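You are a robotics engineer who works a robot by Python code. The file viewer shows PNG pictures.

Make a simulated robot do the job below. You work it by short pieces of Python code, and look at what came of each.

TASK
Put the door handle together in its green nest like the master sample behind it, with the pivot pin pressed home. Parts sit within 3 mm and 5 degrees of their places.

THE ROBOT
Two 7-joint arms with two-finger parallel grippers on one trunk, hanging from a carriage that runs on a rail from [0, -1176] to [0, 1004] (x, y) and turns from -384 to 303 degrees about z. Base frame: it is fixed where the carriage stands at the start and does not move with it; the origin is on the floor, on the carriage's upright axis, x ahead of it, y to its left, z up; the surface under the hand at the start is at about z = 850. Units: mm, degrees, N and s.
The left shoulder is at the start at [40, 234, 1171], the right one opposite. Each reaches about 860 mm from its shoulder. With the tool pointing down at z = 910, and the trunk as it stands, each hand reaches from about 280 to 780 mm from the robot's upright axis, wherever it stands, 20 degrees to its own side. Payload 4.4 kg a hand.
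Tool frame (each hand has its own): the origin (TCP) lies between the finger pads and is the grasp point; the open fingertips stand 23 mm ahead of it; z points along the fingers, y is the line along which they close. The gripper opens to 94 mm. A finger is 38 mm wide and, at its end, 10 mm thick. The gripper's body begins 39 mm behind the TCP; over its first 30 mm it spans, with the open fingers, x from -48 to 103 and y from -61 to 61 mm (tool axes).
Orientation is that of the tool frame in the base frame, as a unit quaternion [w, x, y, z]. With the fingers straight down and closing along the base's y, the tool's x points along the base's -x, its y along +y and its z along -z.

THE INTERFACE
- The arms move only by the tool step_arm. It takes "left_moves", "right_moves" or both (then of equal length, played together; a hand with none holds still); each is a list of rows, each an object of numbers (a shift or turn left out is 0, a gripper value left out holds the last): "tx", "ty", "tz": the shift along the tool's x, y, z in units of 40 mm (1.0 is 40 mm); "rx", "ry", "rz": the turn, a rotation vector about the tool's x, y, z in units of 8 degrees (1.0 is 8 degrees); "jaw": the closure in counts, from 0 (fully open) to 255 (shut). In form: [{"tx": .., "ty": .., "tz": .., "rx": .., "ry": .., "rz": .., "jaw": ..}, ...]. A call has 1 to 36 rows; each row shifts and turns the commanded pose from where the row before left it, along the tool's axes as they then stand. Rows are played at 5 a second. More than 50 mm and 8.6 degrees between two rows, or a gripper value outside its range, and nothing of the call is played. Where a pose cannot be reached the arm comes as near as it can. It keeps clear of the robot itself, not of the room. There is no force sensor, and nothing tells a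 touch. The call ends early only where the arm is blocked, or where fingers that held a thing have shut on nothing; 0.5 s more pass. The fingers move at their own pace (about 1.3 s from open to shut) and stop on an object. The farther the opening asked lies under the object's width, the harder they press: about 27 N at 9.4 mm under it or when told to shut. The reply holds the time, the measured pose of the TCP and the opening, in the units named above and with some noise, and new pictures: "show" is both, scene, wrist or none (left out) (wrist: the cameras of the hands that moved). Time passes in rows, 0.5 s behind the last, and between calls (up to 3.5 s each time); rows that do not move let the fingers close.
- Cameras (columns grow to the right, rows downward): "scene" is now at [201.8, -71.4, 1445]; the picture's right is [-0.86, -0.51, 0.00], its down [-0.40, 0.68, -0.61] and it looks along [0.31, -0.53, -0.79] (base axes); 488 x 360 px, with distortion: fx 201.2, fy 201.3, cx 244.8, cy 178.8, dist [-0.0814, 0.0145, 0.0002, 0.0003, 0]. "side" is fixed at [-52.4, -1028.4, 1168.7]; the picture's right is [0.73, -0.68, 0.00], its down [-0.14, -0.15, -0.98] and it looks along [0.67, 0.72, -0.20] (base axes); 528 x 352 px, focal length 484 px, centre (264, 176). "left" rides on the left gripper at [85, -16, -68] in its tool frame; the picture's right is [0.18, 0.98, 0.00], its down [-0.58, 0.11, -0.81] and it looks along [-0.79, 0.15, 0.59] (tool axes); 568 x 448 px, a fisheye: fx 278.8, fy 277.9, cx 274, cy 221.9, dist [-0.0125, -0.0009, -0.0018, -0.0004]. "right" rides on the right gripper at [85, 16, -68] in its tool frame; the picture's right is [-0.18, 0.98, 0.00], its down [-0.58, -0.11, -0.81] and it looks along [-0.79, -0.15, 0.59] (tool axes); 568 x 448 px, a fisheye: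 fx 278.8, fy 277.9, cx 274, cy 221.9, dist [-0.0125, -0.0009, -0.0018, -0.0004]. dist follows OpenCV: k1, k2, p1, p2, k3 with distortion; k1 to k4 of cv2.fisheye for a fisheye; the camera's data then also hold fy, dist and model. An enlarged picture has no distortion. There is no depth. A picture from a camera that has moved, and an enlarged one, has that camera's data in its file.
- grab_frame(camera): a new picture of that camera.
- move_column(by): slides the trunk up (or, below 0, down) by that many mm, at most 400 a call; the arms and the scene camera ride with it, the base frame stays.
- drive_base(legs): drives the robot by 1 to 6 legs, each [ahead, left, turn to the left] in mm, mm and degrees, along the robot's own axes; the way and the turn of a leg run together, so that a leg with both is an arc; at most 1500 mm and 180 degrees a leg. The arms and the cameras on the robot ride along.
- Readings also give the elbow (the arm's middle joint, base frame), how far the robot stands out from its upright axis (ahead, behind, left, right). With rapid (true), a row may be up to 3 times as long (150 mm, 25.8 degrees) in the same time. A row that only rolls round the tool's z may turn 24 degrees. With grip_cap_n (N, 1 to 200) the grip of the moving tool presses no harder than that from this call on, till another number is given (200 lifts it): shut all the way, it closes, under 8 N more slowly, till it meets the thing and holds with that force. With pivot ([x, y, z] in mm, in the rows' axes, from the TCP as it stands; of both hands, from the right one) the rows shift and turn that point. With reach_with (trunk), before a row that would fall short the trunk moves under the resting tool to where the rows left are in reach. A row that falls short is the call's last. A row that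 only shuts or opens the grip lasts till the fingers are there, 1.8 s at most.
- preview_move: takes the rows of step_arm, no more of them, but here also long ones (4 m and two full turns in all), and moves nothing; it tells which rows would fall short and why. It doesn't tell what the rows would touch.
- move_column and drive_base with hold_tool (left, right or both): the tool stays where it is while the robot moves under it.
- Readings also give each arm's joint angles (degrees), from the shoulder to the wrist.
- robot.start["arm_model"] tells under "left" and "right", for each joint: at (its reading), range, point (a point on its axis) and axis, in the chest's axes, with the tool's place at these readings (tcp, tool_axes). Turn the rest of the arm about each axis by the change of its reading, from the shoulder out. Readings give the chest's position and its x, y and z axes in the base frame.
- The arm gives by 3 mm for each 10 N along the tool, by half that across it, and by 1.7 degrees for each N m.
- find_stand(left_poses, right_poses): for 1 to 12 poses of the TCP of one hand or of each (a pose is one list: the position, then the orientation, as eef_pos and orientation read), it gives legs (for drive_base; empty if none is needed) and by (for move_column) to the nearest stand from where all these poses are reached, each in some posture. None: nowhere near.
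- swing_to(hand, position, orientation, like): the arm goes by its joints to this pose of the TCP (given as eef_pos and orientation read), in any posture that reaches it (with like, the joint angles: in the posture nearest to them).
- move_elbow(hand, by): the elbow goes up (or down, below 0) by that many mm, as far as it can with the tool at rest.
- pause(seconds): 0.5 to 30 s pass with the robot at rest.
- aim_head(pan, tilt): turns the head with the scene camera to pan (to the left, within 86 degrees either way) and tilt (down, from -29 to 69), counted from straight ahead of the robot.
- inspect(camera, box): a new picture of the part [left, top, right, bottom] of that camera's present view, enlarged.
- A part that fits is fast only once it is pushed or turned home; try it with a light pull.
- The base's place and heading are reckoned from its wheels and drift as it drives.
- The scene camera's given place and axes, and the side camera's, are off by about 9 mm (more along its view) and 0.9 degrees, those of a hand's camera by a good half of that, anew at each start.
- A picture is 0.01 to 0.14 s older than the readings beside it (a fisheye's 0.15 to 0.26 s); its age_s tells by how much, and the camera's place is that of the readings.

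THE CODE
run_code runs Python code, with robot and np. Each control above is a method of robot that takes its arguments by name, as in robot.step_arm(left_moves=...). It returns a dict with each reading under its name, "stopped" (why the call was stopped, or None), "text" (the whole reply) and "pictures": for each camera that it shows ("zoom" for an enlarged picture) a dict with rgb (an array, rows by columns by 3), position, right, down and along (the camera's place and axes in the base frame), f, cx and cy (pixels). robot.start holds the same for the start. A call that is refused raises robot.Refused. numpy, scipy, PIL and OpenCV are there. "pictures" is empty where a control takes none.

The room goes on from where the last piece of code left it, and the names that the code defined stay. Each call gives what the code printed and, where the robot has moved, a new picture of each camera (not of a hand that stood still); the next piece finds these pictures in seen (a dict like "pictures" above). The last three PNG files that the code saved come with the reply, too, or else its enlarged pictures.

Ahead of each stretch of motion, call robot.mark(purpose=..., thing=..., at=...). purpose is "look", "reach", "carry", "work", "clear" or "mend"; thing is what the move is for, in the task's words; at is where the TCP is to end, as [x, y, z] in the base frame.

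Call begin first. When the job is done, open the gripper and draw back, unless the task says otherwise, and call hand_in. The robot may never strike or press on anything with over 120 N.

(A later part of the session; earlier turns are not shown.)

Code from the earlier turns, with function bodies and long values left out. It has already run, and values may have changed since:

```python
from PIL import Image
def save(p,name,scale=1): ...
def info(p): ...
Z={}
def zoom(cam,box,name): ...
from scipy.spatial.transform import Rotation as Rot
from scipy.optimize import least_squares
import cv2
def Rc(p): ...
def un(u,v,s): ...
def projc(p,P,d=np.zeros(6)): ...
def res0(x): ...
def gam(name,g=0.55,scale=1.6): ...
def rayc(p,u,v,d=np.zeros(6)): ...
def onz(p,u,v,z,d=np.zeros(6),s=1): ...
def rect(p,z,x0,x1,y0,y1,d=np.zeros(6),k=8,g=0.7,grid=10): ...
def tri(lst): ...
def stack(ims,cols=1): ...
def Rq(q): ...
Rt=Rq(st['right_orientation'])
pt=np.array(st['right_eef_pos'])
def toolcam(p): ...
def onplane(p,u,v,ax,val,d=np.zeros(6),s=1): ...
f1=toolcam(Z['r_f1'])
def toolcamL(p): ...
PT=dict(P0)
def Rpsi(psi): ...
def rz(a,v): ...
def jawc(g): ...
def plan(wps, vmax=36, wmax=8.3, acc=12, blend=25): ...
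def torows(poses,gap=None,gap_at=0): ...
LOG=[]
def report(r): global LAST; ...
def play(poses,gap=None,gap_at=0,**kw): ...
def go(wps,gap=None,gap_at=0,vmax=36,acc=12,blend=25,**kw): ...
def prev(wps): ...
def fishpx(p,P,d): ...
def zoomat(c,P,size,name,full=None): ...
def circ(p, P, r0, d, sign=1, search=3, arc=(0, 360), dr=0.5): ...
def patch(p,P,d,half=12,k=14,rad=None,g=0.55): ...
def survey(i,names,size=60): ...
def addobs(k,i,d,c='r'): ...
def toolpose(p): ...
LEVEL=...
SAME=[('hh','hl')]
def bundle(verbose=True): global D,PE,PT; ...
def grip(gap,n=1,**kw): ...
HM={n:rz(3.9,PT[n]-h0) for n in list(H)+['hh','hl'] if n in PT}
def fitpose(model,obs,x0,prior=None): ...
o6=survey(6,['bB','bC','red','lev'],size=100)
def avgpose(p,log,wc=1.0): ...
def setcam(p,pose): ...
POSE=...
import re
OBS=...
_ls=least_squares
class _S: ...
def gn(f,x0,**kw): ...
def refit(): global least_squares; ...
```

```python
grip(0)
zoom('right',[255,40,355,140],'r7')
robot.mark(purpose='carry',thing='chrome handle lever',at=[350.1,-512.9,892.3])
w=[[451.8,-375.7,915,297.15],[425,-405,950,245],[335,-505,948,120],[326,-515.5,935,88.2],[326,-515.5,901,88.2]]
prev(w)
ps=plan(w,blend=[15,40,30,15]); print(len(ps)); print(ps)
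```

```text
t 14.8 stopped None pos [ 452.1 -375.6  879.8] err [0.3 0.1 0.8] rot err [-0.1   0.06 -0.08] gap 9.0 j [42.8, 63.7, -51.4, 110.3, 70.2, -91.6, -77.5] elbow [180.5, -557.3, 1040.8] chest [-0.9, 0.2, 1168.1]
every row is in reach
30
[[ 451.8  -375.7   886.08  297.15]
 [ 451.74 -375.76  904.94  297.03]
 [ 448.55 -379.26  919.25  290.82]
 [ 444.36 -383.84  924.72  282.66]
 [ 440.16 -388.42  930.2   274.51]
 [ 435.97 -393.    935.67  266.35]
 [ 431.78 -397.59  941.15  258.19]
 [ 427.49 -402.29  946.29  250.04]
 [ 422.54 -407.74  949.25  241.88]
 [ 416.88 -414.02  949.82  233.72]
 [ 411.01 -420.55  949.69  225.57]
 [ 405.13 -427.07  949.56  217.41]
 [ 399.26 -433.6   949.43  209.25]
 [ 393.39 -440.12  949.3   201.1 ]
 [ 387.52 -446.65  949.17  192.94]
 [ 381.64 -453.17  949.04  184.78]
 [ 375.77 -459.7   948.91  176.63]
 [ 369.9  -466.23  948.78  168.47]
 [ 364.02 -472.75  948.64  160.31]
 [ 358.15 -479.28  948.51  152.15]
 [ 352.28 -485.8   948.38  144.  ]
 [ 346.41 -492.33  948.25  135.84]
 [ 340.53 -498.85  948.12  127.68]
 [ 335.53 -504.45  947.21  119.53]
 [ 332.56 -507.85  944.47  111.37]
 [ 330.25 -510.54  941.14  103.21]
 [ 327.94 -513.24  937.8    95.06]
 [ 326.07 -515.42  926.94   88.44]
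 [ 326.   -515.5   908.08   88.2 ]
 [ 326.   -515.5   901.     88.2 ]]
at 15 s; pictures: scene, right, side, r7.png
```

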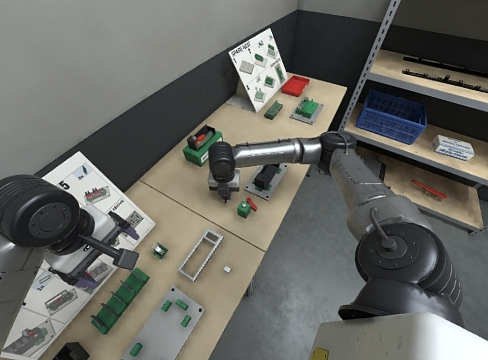

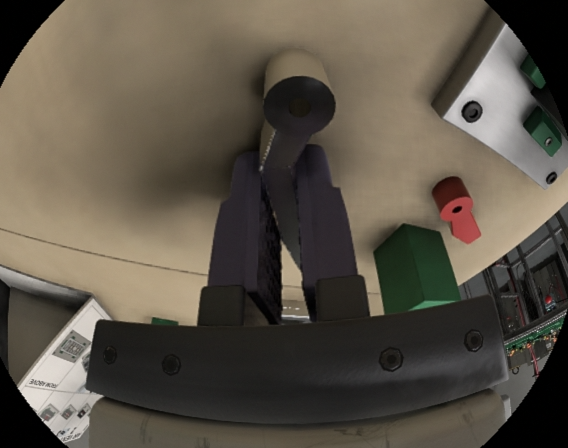

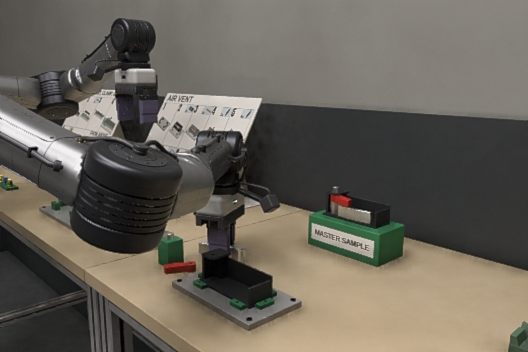

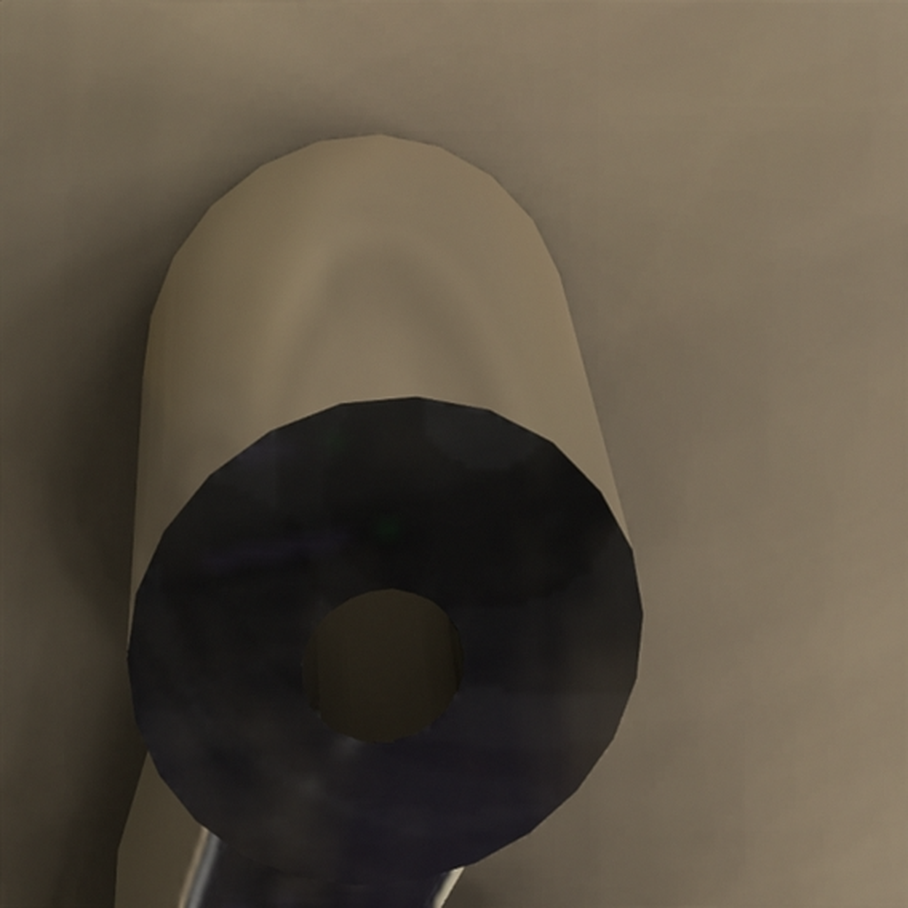

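```python
robot.mark(purpose='carry',thing='chrome handle lever',at=[350.1,-512.9,892.3])
r=play(ps)
zoom('right',[255,40,355,140],'r8')
zoom('right',[250,40,480,250],'r8_b'); gam('r8_b',.6)
zoomat('s',[345,-490,880],88,'s8'); gam('s8',.6,2.2)
```

```text
t 21.3 stopped None pos [ 326.7 -514.3  900.1] err [ 0.7  1.2 -0.9] rot err [-0.16  0.    0.02] gap 9.0 j [28.1, 97.6, -52.3, 118.3, 84.4, -65.8, 116.3] elbow [45.0, -605.9, 1197.6] chest [-1.0, 0.1, 1168.5]
at 21 s; pictures: scene, right, side, r8.png, r8_b.png, s8.png
```

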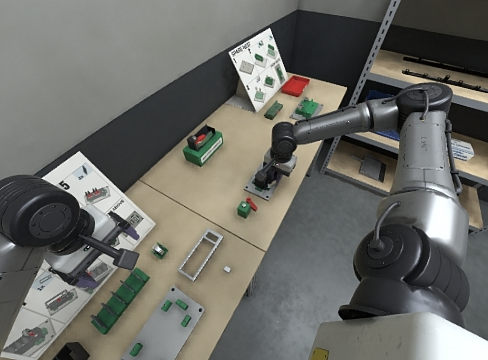

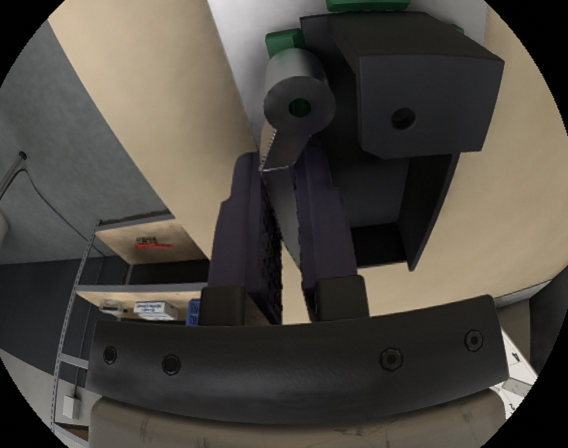

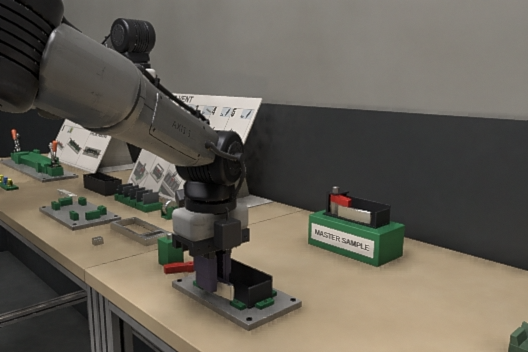

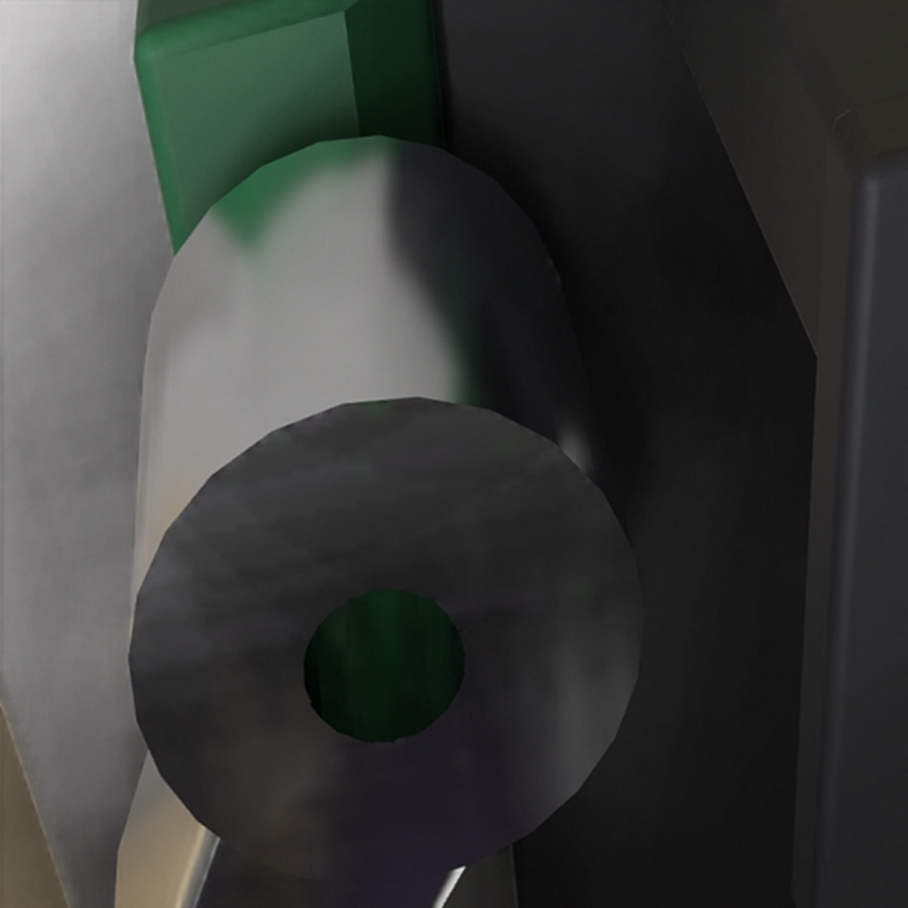

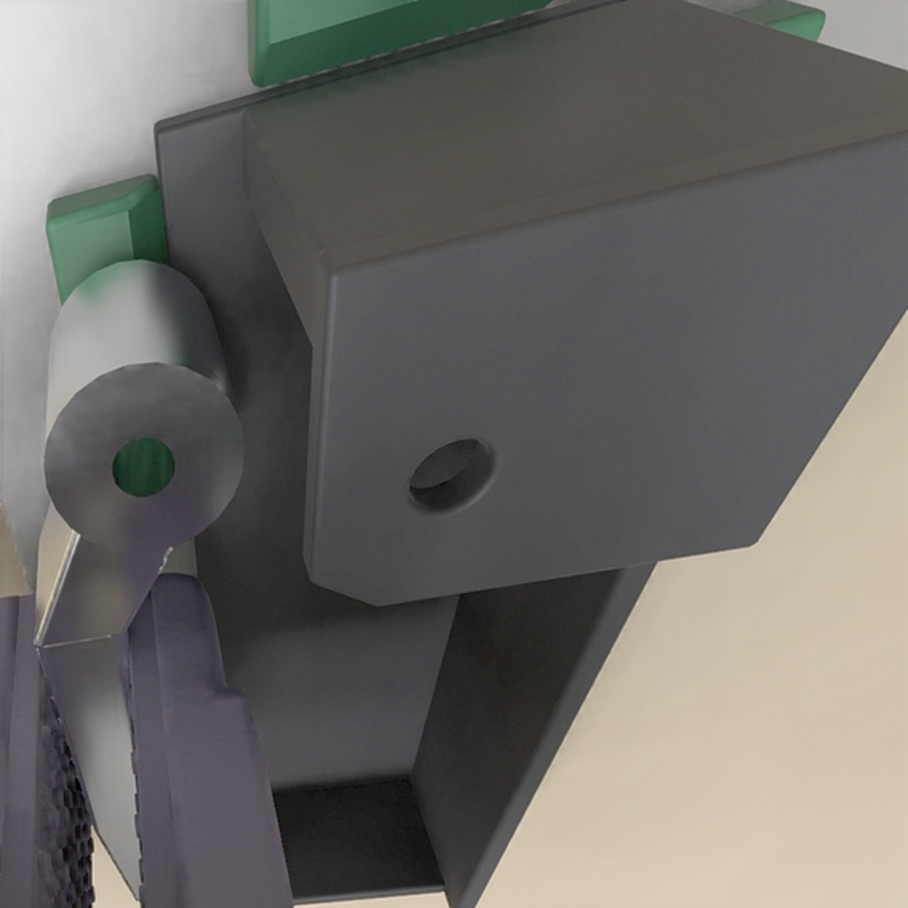

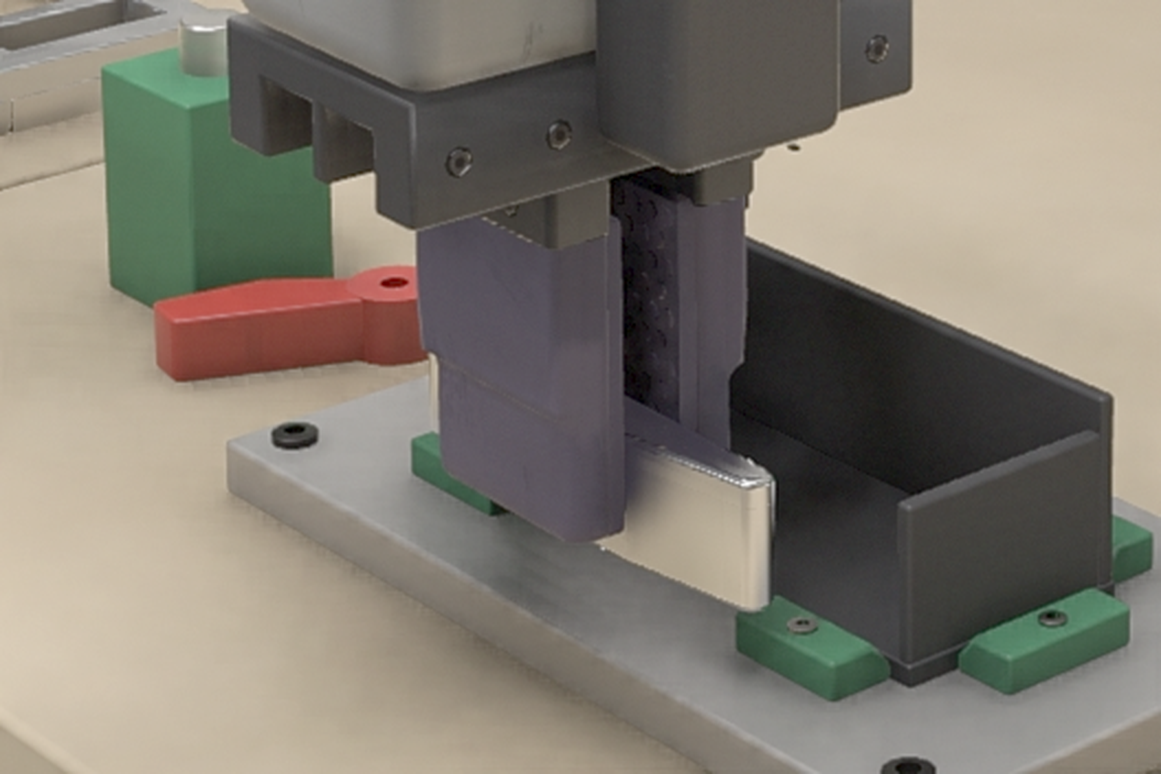

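```python
POSE[8]=avgpose(Z['r8'],LOG[-1]); print(POSE[8][0],toolpose(Z['r8'])[0])
zoom('right',[350,50,470,170],'r8_c')
for k in('r8','r8_b','r8_c'): setcam(Z[k],POSE[8])
def intool(p):
    q=dict(p); setcam(q,(np.zeros(3),Rpsi(0))); return q   # frame: x=tool x, y=-tool y, z up, origin TCP
p6=Z['r6_lev']; cam6=p6['position']+Rc(p6)@(D['r']+PE[6])[:3]; dz=cam6[2]-PT['lev'][2]; CAMT=f1['position']+Rc(f1)@D['r'][:3]; zl=-CAMT[2]-dz; print('hub top below TCP',zl)
q=intool(Z['r7']); C,r_,sc=circ(q,np.array([42,-9.5,zl]),8.8,D['r'],1,search=2,arc=(-100,100)); print('hub',C,r_,sc)
q8=intool(Z['r8']); C2,r2,sc=circ(q8,C,2.7,D['r'],1,search=1); print('hole',C2,r2,sc)
for h in (21,21.5,22,22.5): print(h,circ(q,C-[0,0,h],8.8,D['r'],-1,search=1.5,arc=(-70,70)))
hubw=POSE[8][0]+POSE[8][1]@(C2*[1,-1,-1]); print('hub world',hubw)
ro={'ear back -y':(757,544),'ear ch':(379,605),'ear front -y':(313,583),'ear front +y':(332,267),'base front +y top':(156,130)}
x,e=fitpose(HM,[(Z['r8_b'],1.6,D['r'],ro,2)],[360.8,-471.2,859.7,0,0,0],[2,2,2,.2,.2,.5]); print(x,e)
stack([patch(Z['r8_c'],np.array([360.8,-471.2,903]),D['r'],half=12,k=30,rad=[2.8,3.4],g=.6),patch(q8,C2,D['r'],half=12,k=30,rad=[r2,r_],g=.6)],2).save('a.png')
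print('side',onz(Z['s6_h'],790,125,903,D['s'],2.5),onz(Z['s6_h'],797,491,862.8,D['s'],2.5))
```

```text
[ 326.1  -514.89  901.  ] [ 325.61 -514.88  901.91]
hub top below TCP -8.01092456635498
hub [42.23 -9.19 -8.01] 8.8 0.4920489167884949
hole [42.13 -9.17 -8.01] 2.83 0.3529138195235647
21 (array([ 42.38,  -9.29, -29.01]), np.float64(8.760000000000002), np.float64(0.26868401102010064))
21.5 (array([ 42.17,  -9.29, -29.51]), np.float64(8.8), np.float64(0.2690833159575965))
22 (array([ 41.91,  -9.29, -30.01]), np.float64(8.89), np.float64(0.26940277677801566))
22.5 (array([ 41.72,  -9.29, -30.51]), np.float64(8.92), np.float64(0.269394089902995))
hub world [ 336.57 -473.07  892.95]
[ 358.89 -472.62  860.12   -0.15    0.01    0.57] [-0.22  0.38  0.04 -0.21 -0.1  -0.48  0.42  0.83 -0.22 -1.12 -0.95 -0.71
  0.21 -0.73  0.05  1.15]
side [ 360.59 -471.67  903.  ] [ 360.8 -471.6  862.8]
at 21 s; pictures: r8_c.png, a.png
```

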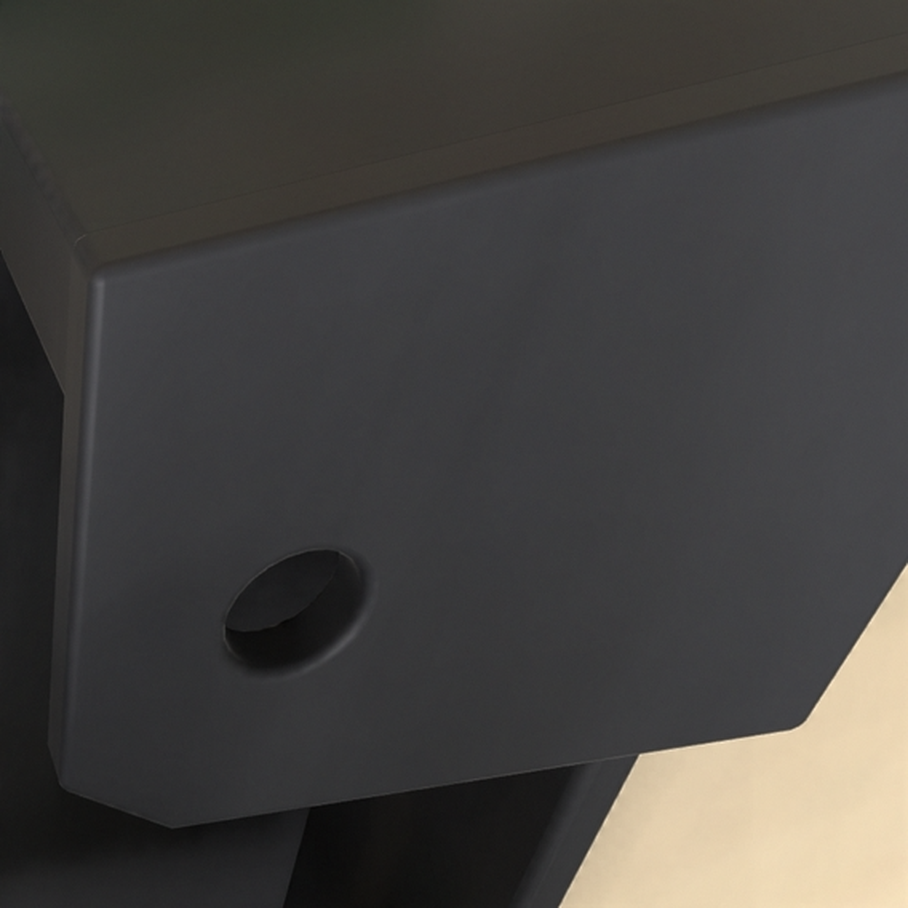

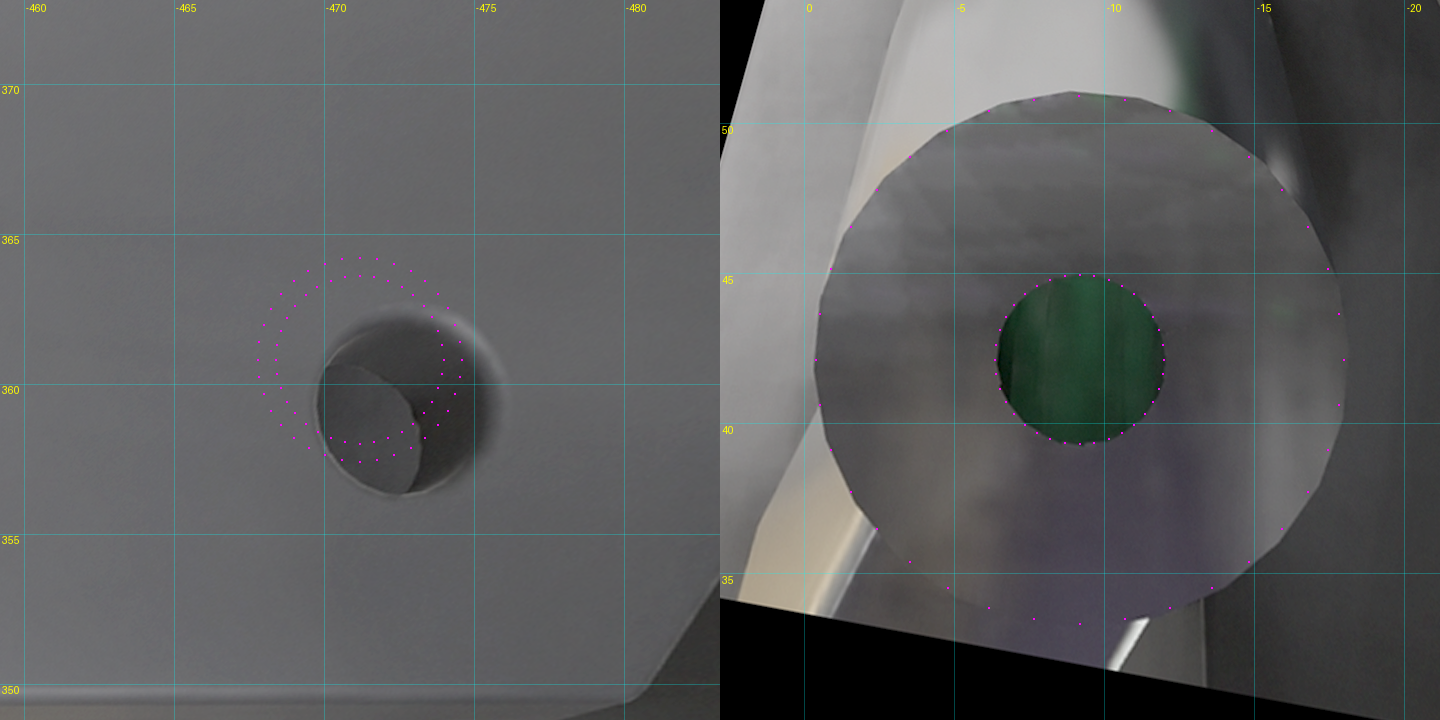

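```python
robot.mark(purpose='carry',thing='chrome handle lever',at=[348.7,-515,892.6])
r=go([[342,-515.9,899.5,88.2],[347.6,-515.7,894.3,88.2]],vmax=8,acc=3,blend=5)
def look(i,box):
    k='r%d'%i; Z[k]=robot.inspect(camera='right',box=box)['pictures']['zoom']; POSE[i]=avgpose(Z[k],LOG[-1]); setcam(Z[k],POSE[i]); print('pose',POSE[i][0]); return Z[k]
look(9,[230,20,480,230]); gam('r9',.6)
zoomat('s',[355,-490,880],88,'s9'); gam('s9',.6,2.2)
zoomat('c',[360,-485,880],40,'c9'); gam('c9',.6,2.5)
```

```text
t 22.8 stopped None pos [ 347.7 -515.8  893.1] err [ 0.1 -0.1 -1.2] rot err [-0.16  0.    0.02] gap 9.2 j [28.6, 93.4, -50.3, 114.8, 83.3, -69.2, 115.7] elbow [58.7, -608.5, 1177.7] chest [-0.9, 0.3, 1168.5]
pose [ 347.71 -515.71  893.62]
at 23 s; pictures: scene, right, side, r9.png, s9.png, c9.png
```

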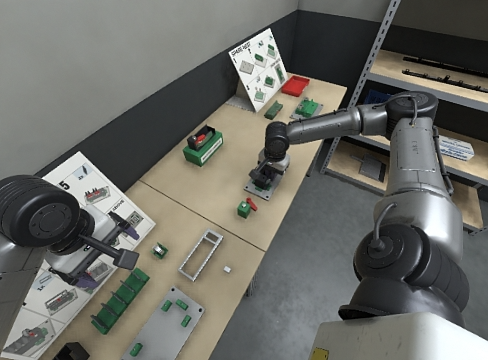

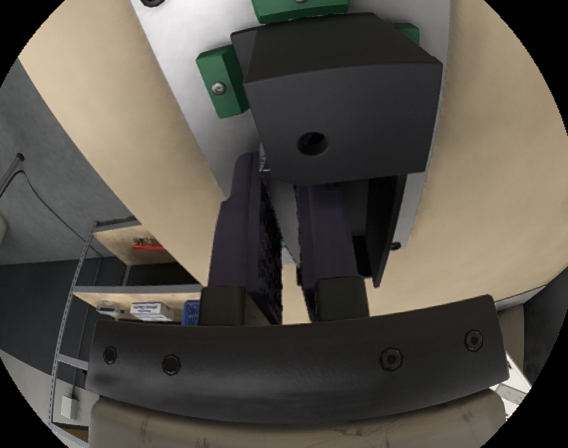

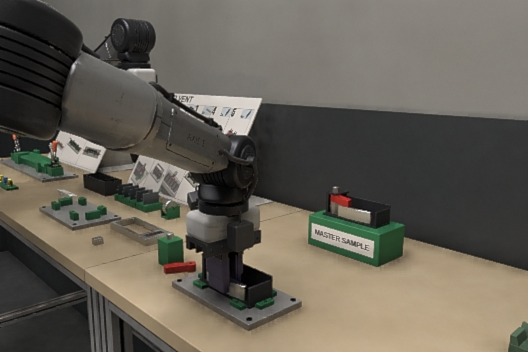

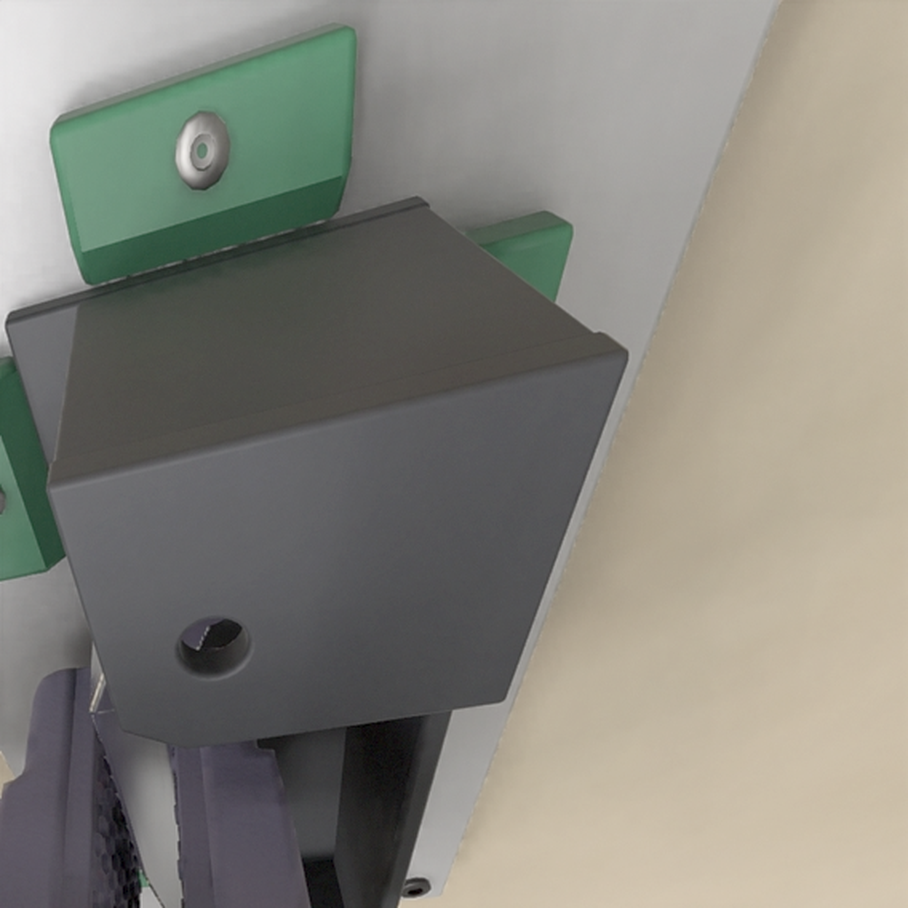

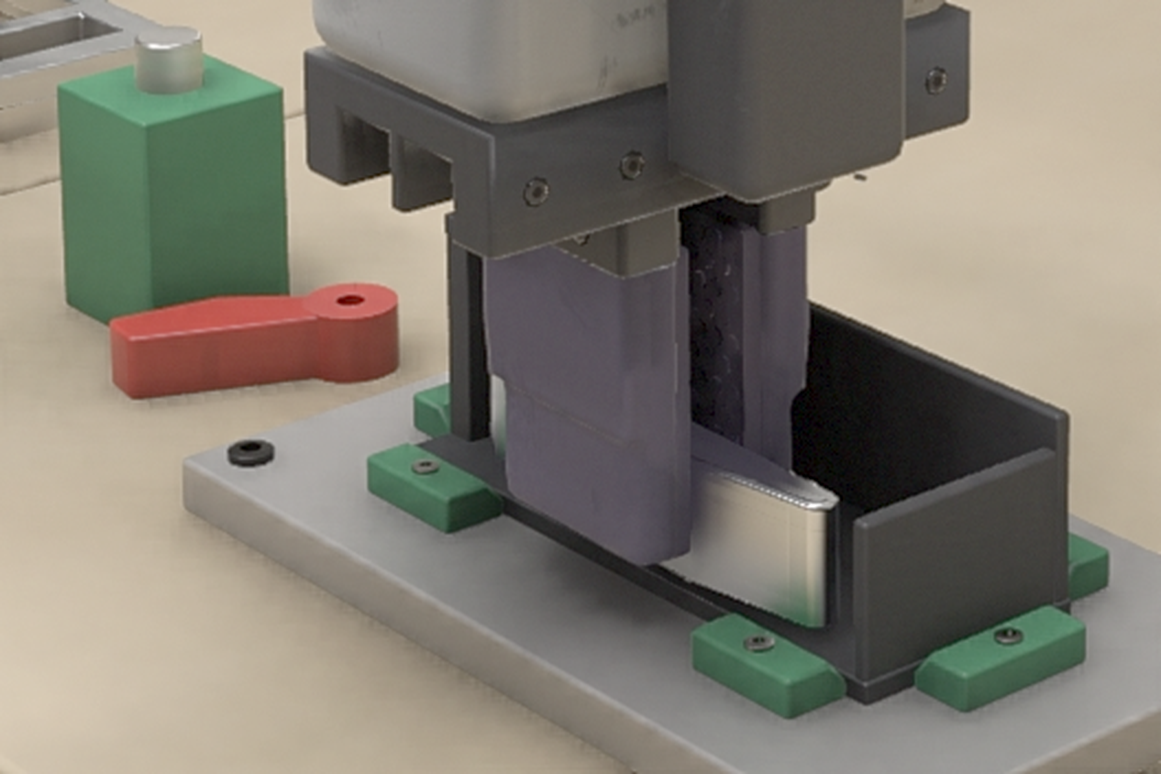

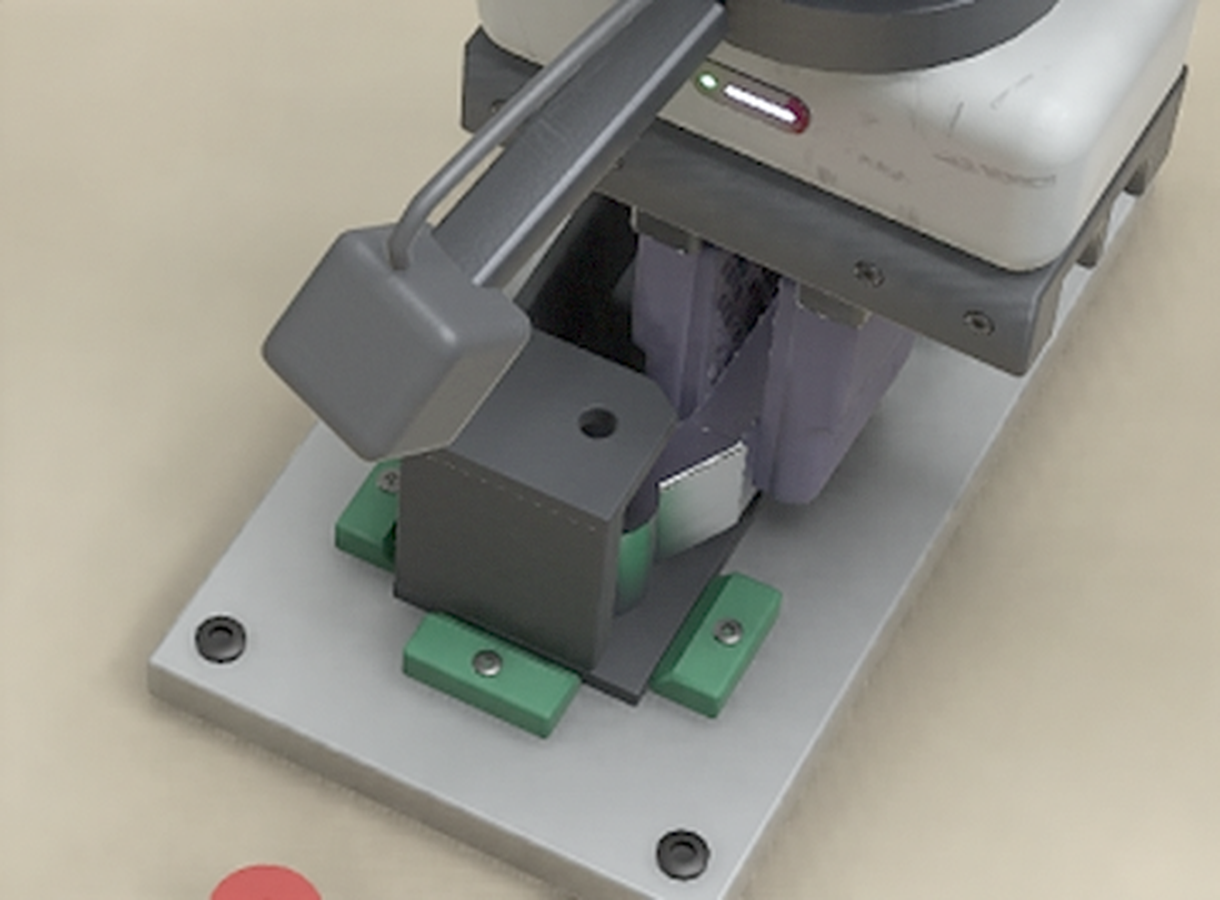

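```python
zoom('right',[275,105,350,180],'r9_h'); setcam(Z['r9_h'],POSE[9]); gam('r9_h',.6)
zoom('right',[130,0,250,120],'r9_s'); setcam(Z['r9_s'],POSE[9]); gam('r9_s',.6)
ro={'hh':(214,647),'ear back -y':(505,701),'ear ch':(186,747),'ear front -y':(124,731),'ear front +y':(49,488),'ear back +y':(628,354),'base front +y top':(6,322)}
x,e=fitpose(HM,[(Z['r9'],1.6,D['r'],ro,2)],[360.8,-471.2,859.7,0,0,0],[2,2,2,.2,.2,.5]); print(x,e)
HUB=np.array([42.1,9.2,8.1])
print('hub',POSE[9][0]+POSE[9][1]@HUB)
print('e1',onz(Z['r9'],202,150,866.6,D['r'],1.6),PT['e1'])
```

```text
[ 359.62 -472.78  859.02   -0.04    0.03    0.5 ] [-0.57  1.38 -0.08  0.29  1.41  0.03 -0.28 -0.32  0.27 -0.73 -0.32  0.13
 -0.13 -0.88 -0.59 -0.79 -0.34 -0.22  0.14  0.99]
hub [ 358.2  -473.92  885.47]
e1 [ 364.2  -448.48  866.6 ] [ 365.22 -447.48  866.56]
at 23 s; pictures: r9_h.png, r9_s.png
```

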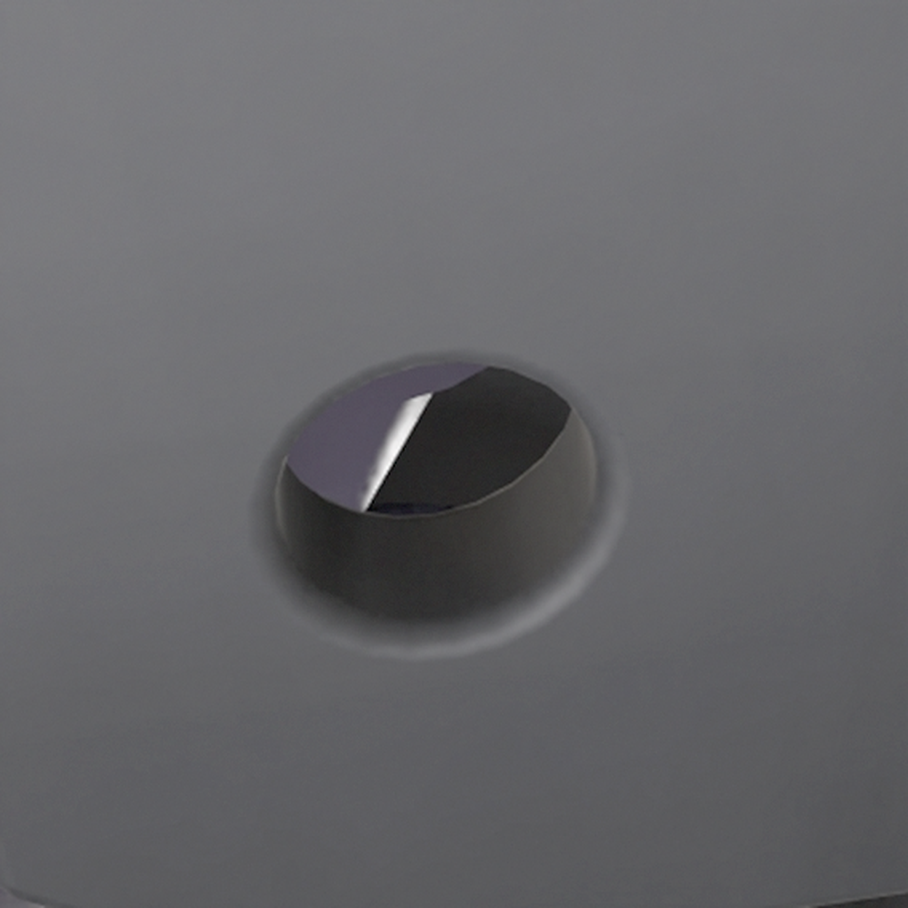

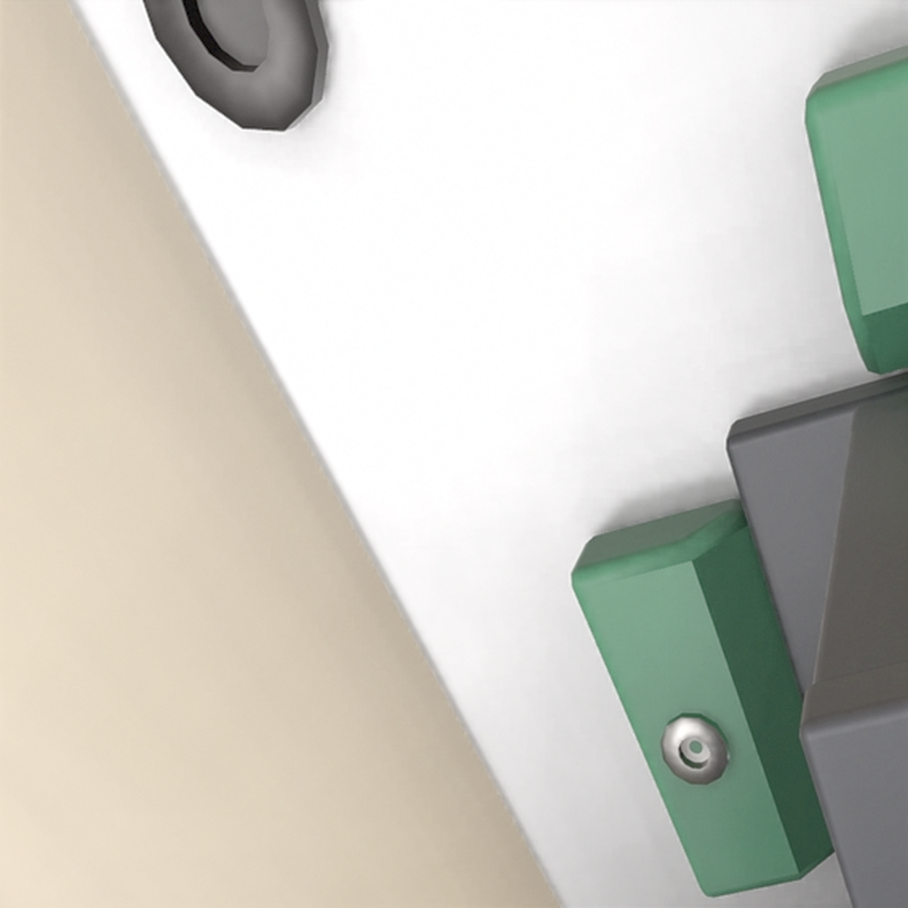

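```python
OBS+=[('r9',1.6,{'e1':(202,150),'bD':(416,890),'n eb-':(505,701),'n ch':(186,747),'n ef-':(124,731),'n ef+':(49,488),'n eb+':(628,354),'n bf+':(6,322)},'r',9),
('r9_h',1.6,{'nh':(441,508)},'r',9),('r9_s',1.6,{'f1':(694,751)},'r',9),
('r8_b',1.6,{'n eb-':(757,544),'n ch':(379,605),'n ef-':(313,583),'n ef+':(332,267),'n bf+':(156,130)},'r',8),('r8_c',1.6,{'nh':(300,612)},'r',8),
('s6_h',2.5,{'n eb-':(1058,99),'n ch':(839,168),'n ef-':(762,171),'n ef+':(624,108),'n eb+':(897,28)},'s',0)]
for n,m in {'n eb-':'ear back -y','n ch':'ear ch','n ef-':'ear front -y','n ef+':'ear front +y','n eb+':'ear back +y','n bf+':'base front +y top'}.items(): PT[n]=HM[m]+[360.7,-471.5,859.7]
refit()
def truepose(i,p):
    # TCP pose corrected by the fit
    d=D['r']+PE[i]; Rcam=Rc(p)@Rot.from_rotvec(np.radians(d[3:])).as_matrix(); c=p['position']+Rc(p)@d[:3]
    Rm=Rc(f1)@Rot.from_rotvec(np.radians(D['r'][3:])).as_matrix(); cm=f1['position']+Rc(f1)@D['r'][:3]
    R=Rcam@Rm.T; return c-R@cm,R
print()
p6,R6=truepose(6,Z['r6']); lt=R6.T@(PT['lev']-p6); print('lev in tool (open)',lt)
C,r_,sc=circ(intool(Z['r7']),np.array([42,-9.5,-lt[2]]),8.8,D['r'],1,search=2,arc=(-100,100)); C2,r2,sc=circ(intool(Z['r8']),C,2.7,D['r'],1,search=1); print(C,r_,C2,r2)
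HUB=C2*[1,-1,-1]
p9,R9=truepose(9,Z['r9']); print('tcp',p9,'tilt',np.degrees(Rot.from_matrix(R9@Rpsi(88.2).T).as_rotvec()),'hub',p9+R9@HUB,'hole',PT['nh'])
```

```text
sd [0.22 0.19 0.14 0.09 0.1  0.09]
cost 58.1 n 390 {'r': array([-5.2 , -7.85, 16.08,  0.07,  0.23, -0.13]), 'c': array([ 7.22, -7.05, -3.78, -0.3 , -0.45,  0.31]), 's': array([ 0.26,  1.59,  0.59, -0.22, -0.11, -0.4 ])}
cam in tool [ 77.78   9.35 -52.17]
{0: array([-0.24, -0.16, -0.23,  0.09,  0.01, -0.13]), 1: array([ 0.42,  0.24, -0.13, -0.  , -0.09,  0.1 ]), 3: array([ 0.33, -0.1 ,  0.3 ,  0.03,  0.03,  0.01]), 4: array([-0.6 , -0.39, -0.26, -0.  , -0.03, -0.06]), 5: array([ 0.24,  0.58, -0.65, -0.09,  0.1 ,  0.09]), 6: array([-0.36, -0.18,  0.13,  0.05, -0.07, -0.01]), 8: array([ 0.4 , -0.3 , -0.17,  0.05,  0.05, -0.01]), 9: array([ 0.04,  0.23, -0.74,  0.01,  0.07,  0.01])}
[]
bA [ 324.37 -596.31  860.53]; bB [ 323.79 -435.2   860.58]; bC [ 405.4  -435.01  860.53]; bD [ 406.41 -595.97  860.42]; base front +y bot [ 477.77 -489.75  849.31]; base front +y top [ 478.19 -489.22  852.  ]; base front -y bot [ 470.21 -608.1   849.3 ]; base front -y top [ 470.44 -607.88  852.32]; block corner [ 503.36 -513.76  853.07]; e0 [ 365.27 -583.52  866.51]; e1 [ 364.62 -447.87  866.4 ]; ear back +y [ 520.66 -492.43  892.9 ]; ear back -y [ 518.97 -519.62  892.9 ]; ear ch [ 489.98 -517.77  892.2 ]; ear front +y [ 485.8  -489.82  892.9 ]; ear front -y [ 484.11 -513.08  892.9 ]; endwall front top [ 470.8  -606.56  878.19]; f0 [ 335.06 -559.57  866.5 ]; f1 [ 334.71 -471.94  866.53]; hh [ 494.12 -506.11  893.02]; hl [ 494.1  -506.14  852.71]; k0 [ 395.01 -559.56  866.48]; lev [ 462.38 -417.83  870.72]; m0 [ 615.45 -435.44  849.31]; m1 [ 614.85 -435.29  908.14]; m2 [ 615.37 -593.36  908.17]; m3 [ 692.09 -434.93  908.17]; mp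 [ 649.86 -470.7   961.94]; n bf+ [ 342.45 -456.92  860.83]; n ch [ 356.43 -484.29  902.39]; n eb+ [ 385.69 -456.58  902.64]; n eb- [ 385.93 -483.97  902.58]; n ef+ [ 350.37 -456.56  902.61]; n ef- [ 350.5  -480.3   902.65]; nh [ 360.18 -472.18  902.89]; pA [ 316.27 -604.78  857.87]; pB [ 315.69 -426.62  857.86]; pC [ 414.24 -426.67  857.86]; pD [ 414.85 -604.44  857.84]; pin [ 364.53 -346.32  904.34]; red [ 373.49 -392.81  861.86]; wall front in [ 485.54 -495.85  853.16]; wall front out [ 485.91 -490.25  852.79]; 
lev in tool (open) [42.11 10.18  8.15]
[42.32 -9.27 -8.15] 8.84 [42.22 -9.29 -8.15] 2.87
tcp [ 347.96 -515.28  894.23] tilt [-0.07 -0.04  0.08] hub [ 358.52 -473.37  886.04] hole [ 360.18 -472.18  902.89]
at 23 s; pictures: none, as the robot has not moved
```

```python
robot.mark(purpose='carry',thing='chrome handle lever',at=[349.2,-514.5,892.5])
r=play([[349.2,-514.55,893.9,88.2],[349.2,-514.55,893.3,88.2],[349.2,-514.55,892.5,88.2]])
look(10,[230,20,480,230]); gam('r10',.6)
def track(k0,k1,pts,s=1.6,h=14,sr=40):
    a=cv2.cvtColor(Z[k0]['rgb'],cv2.COLOR_RGB2GRAY).astype(np.float32); b=cv2.cvtColor(Z[k1]['rgb'],cv2.COLOR_RGB2GRAY).astype(np.float32); out={}
    P=h+sr+1; a=cv2.copyMakeBorder(a,P,P,P,P,cv2.BORDER_REPLICATE); b=cv2.copyMakeBorder(b,P,P,P,P,cv2.BORDER_REPLICATE)
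    for n,uv in pts.items():
        u,v=un(*uv,s); iu,iv=int(round(u))+P,int(round(v))+P
        m=cv2.matchTemplate(b[iv-h-sr:iv+h+sr+1,iu-h-sr:iu+h+sr+1],a[iv-h:iv+h+1,iu-h:iu+h+1],cv2.TM_CCOEFF_NORMED); j,i=np.unravel_index(m[1:-1,1:-1].argmax(),m[1:-1,1:-1].shape); i+=1;j+=1
        du=i-sr+.5*(m[j,i-1]-m[j,i+1])/(m[j,i-1]-2*m[j,i]+m[j,i+1]); dv=j-sr+.5*(m[j-1,i]-m[j+1,i])/(m[j-1,i]-2*m[j,i]+m[j+1,i])
        out[n]=(float(uv[0]+du*s),float(uv[1]+dv*s)); print(n,np.array(out[n]),round(float(m.max()),2),end='; ')
    print(); return out
def locate(obs,pose):
    # TCP pose from known points: obs=[(picture,scale,{name:uv})]
    def f(x):
        R=Rot.from_rotvec(np.radians(x[3:])).as_matrix()@pose[1]; out=[]
        for k,s,o in obs:
            q=dict(Z[k]); setcam(q,(pose[0]+x[:3],R))
            for n,uv in o.items():
                sig=np.hypot(.6,.12*q['f']/np.linalg.norm(PT[n]-q['position']))*(1 if len(n)<=3 else 2); out+=list((projc(q,PT[n],D['r'])-un(*uv,s))/sig)
        return np.r_[out,x/[1,1,1,.15,.15,.15]]
    s=least_squares(f,np.zeros(6)); print('loc',s.x,'res',np.abs(s.fun).max().round(1)); return pose[0]+s.x[:3],Rot.from_rotvec(np.radians(s.x[3:])).as_matrix()@pose[1]
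o9={'nh':tuple((np.array(projc(Z['r9'],onz(Z['r9_h'],441,508,903,D['r'],1.6),D['r']))+.5)*1.6-.5),'e1':(202,150),'n eb-':(505,701),'n eb+':(628,354)}
o10=track('r9','r10',o9,h=24)
p,R=locate([('r10',1.6,o10)],POSE[10]); print('hub',p+R@HUB,'hole',PT['nh'])
zoomat('s',[355,-490,880],88,'s10'); gam('s10',.6,2.2)
```

```text
t 23.5 stopped None pos [ 349.4 -514.5  894.1] err [0.2  0.05 1.6 ] rot err [-0.16  0.    0.02] gap 9.2 j [28.7, 92.8, -50.1, 114.6, 83.0, -69.6, 115.9] elbow [58.2, -607.3, 1174.0] chest [-0.9, 0.2, 1168.5]
pose [ 349.47 -514.44  893.32]
nh [194.82 672.3 ] 0.89; e1 [180.67 182.18] 0.98; n eb- [480.62 722.02] 0.99; n eb+ [588.33 395.56] 0.98; 
loc [ 0.42  0.62  0.08  0.02 -0.09 -0.05] res 0.8
hub [ 360.53 -471.92  885.25] hole [ 360.18 -472.18  902.89]
at 24 s; pictures: scene, side, r10.png, s10.png
```

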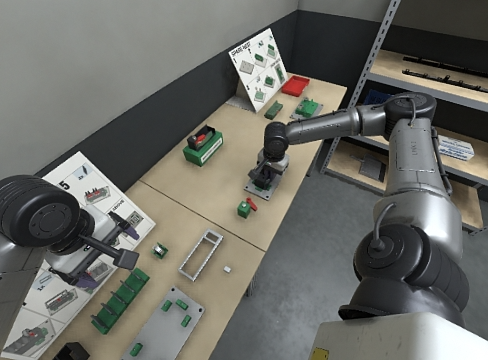

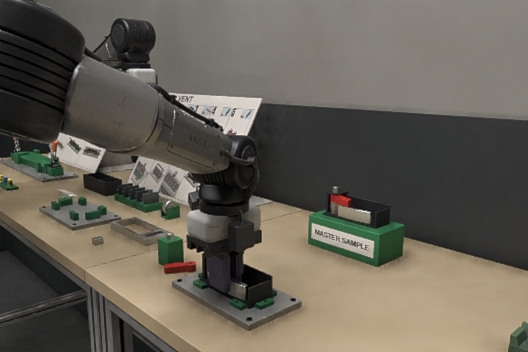

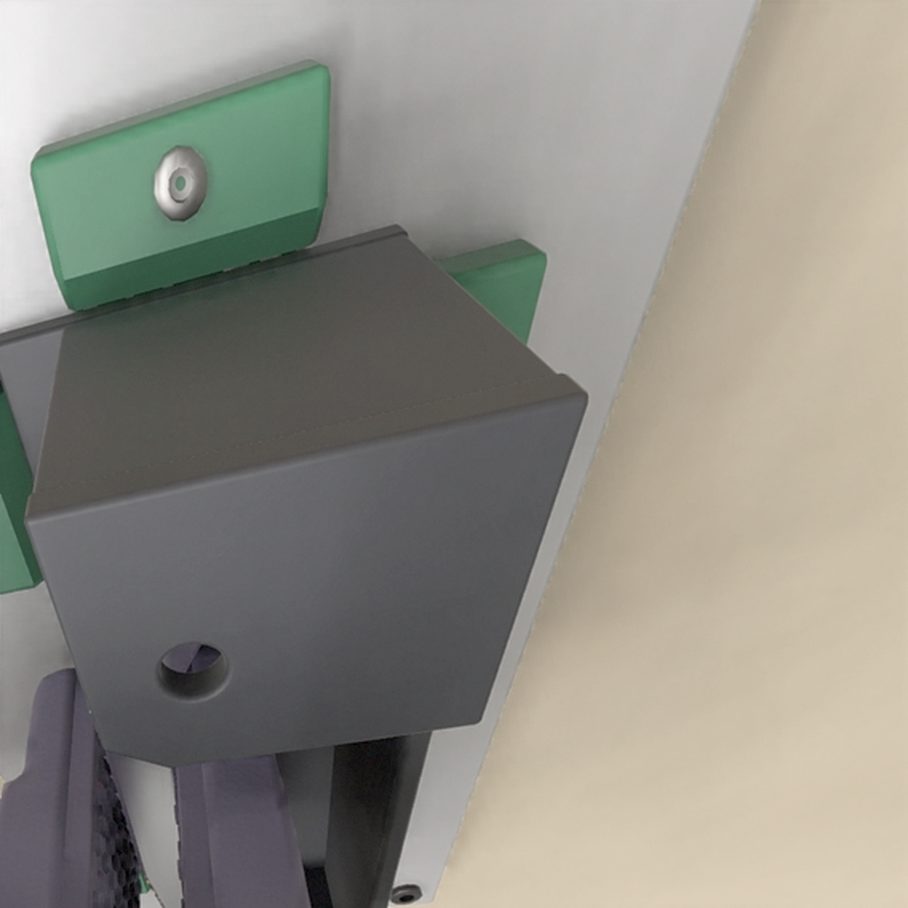

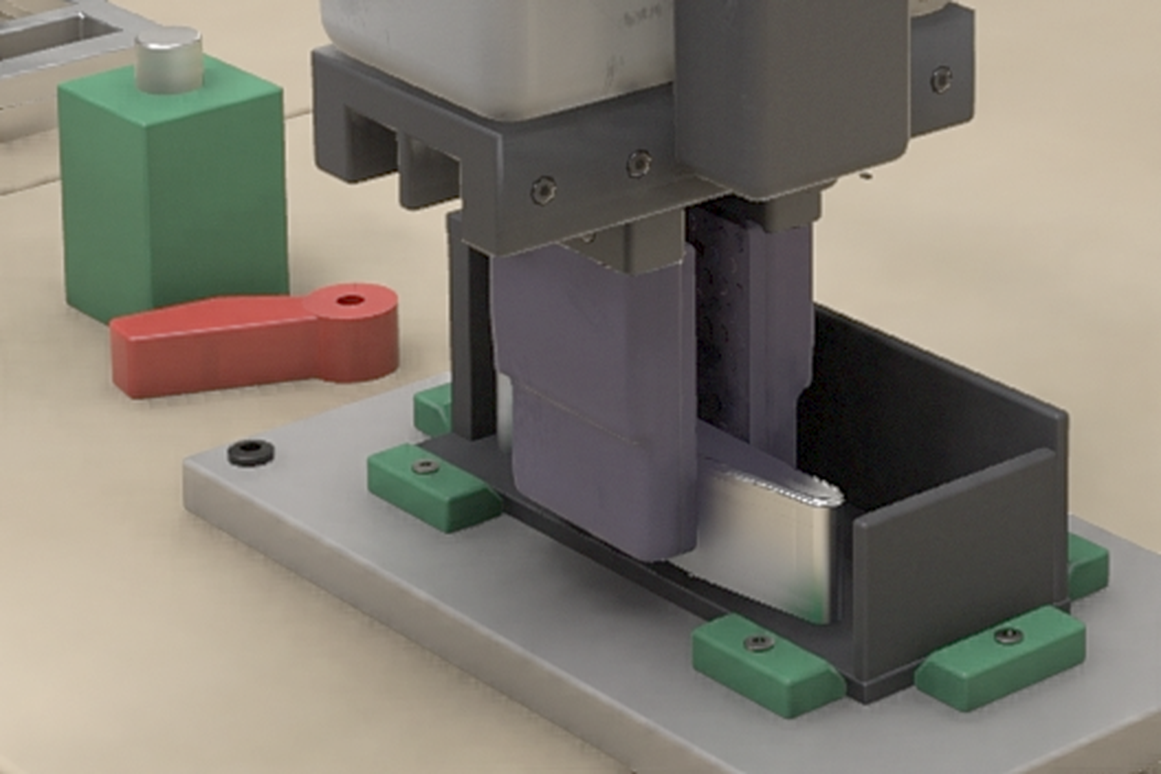

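```python
stack([rect(Z['r_parts'],z,320,390,-430,-325,D['r']+PE[0],k=8) for z in (849.4,861.9,893.5)],2).save('c.png')
prev([[349.2,-514.5,940,88.2],[326.5,-379.5,935,180],[326.5,-379.5,876,180],[326.5,-395,876,180],[342,-391,876,180],[342,-391,945,180],[330,-505,945,255],[330,-505,912,255],[350,-505,911,255]])
```

```text
every row is in reach
at 24 s; pictures: scene, side, c.png
```

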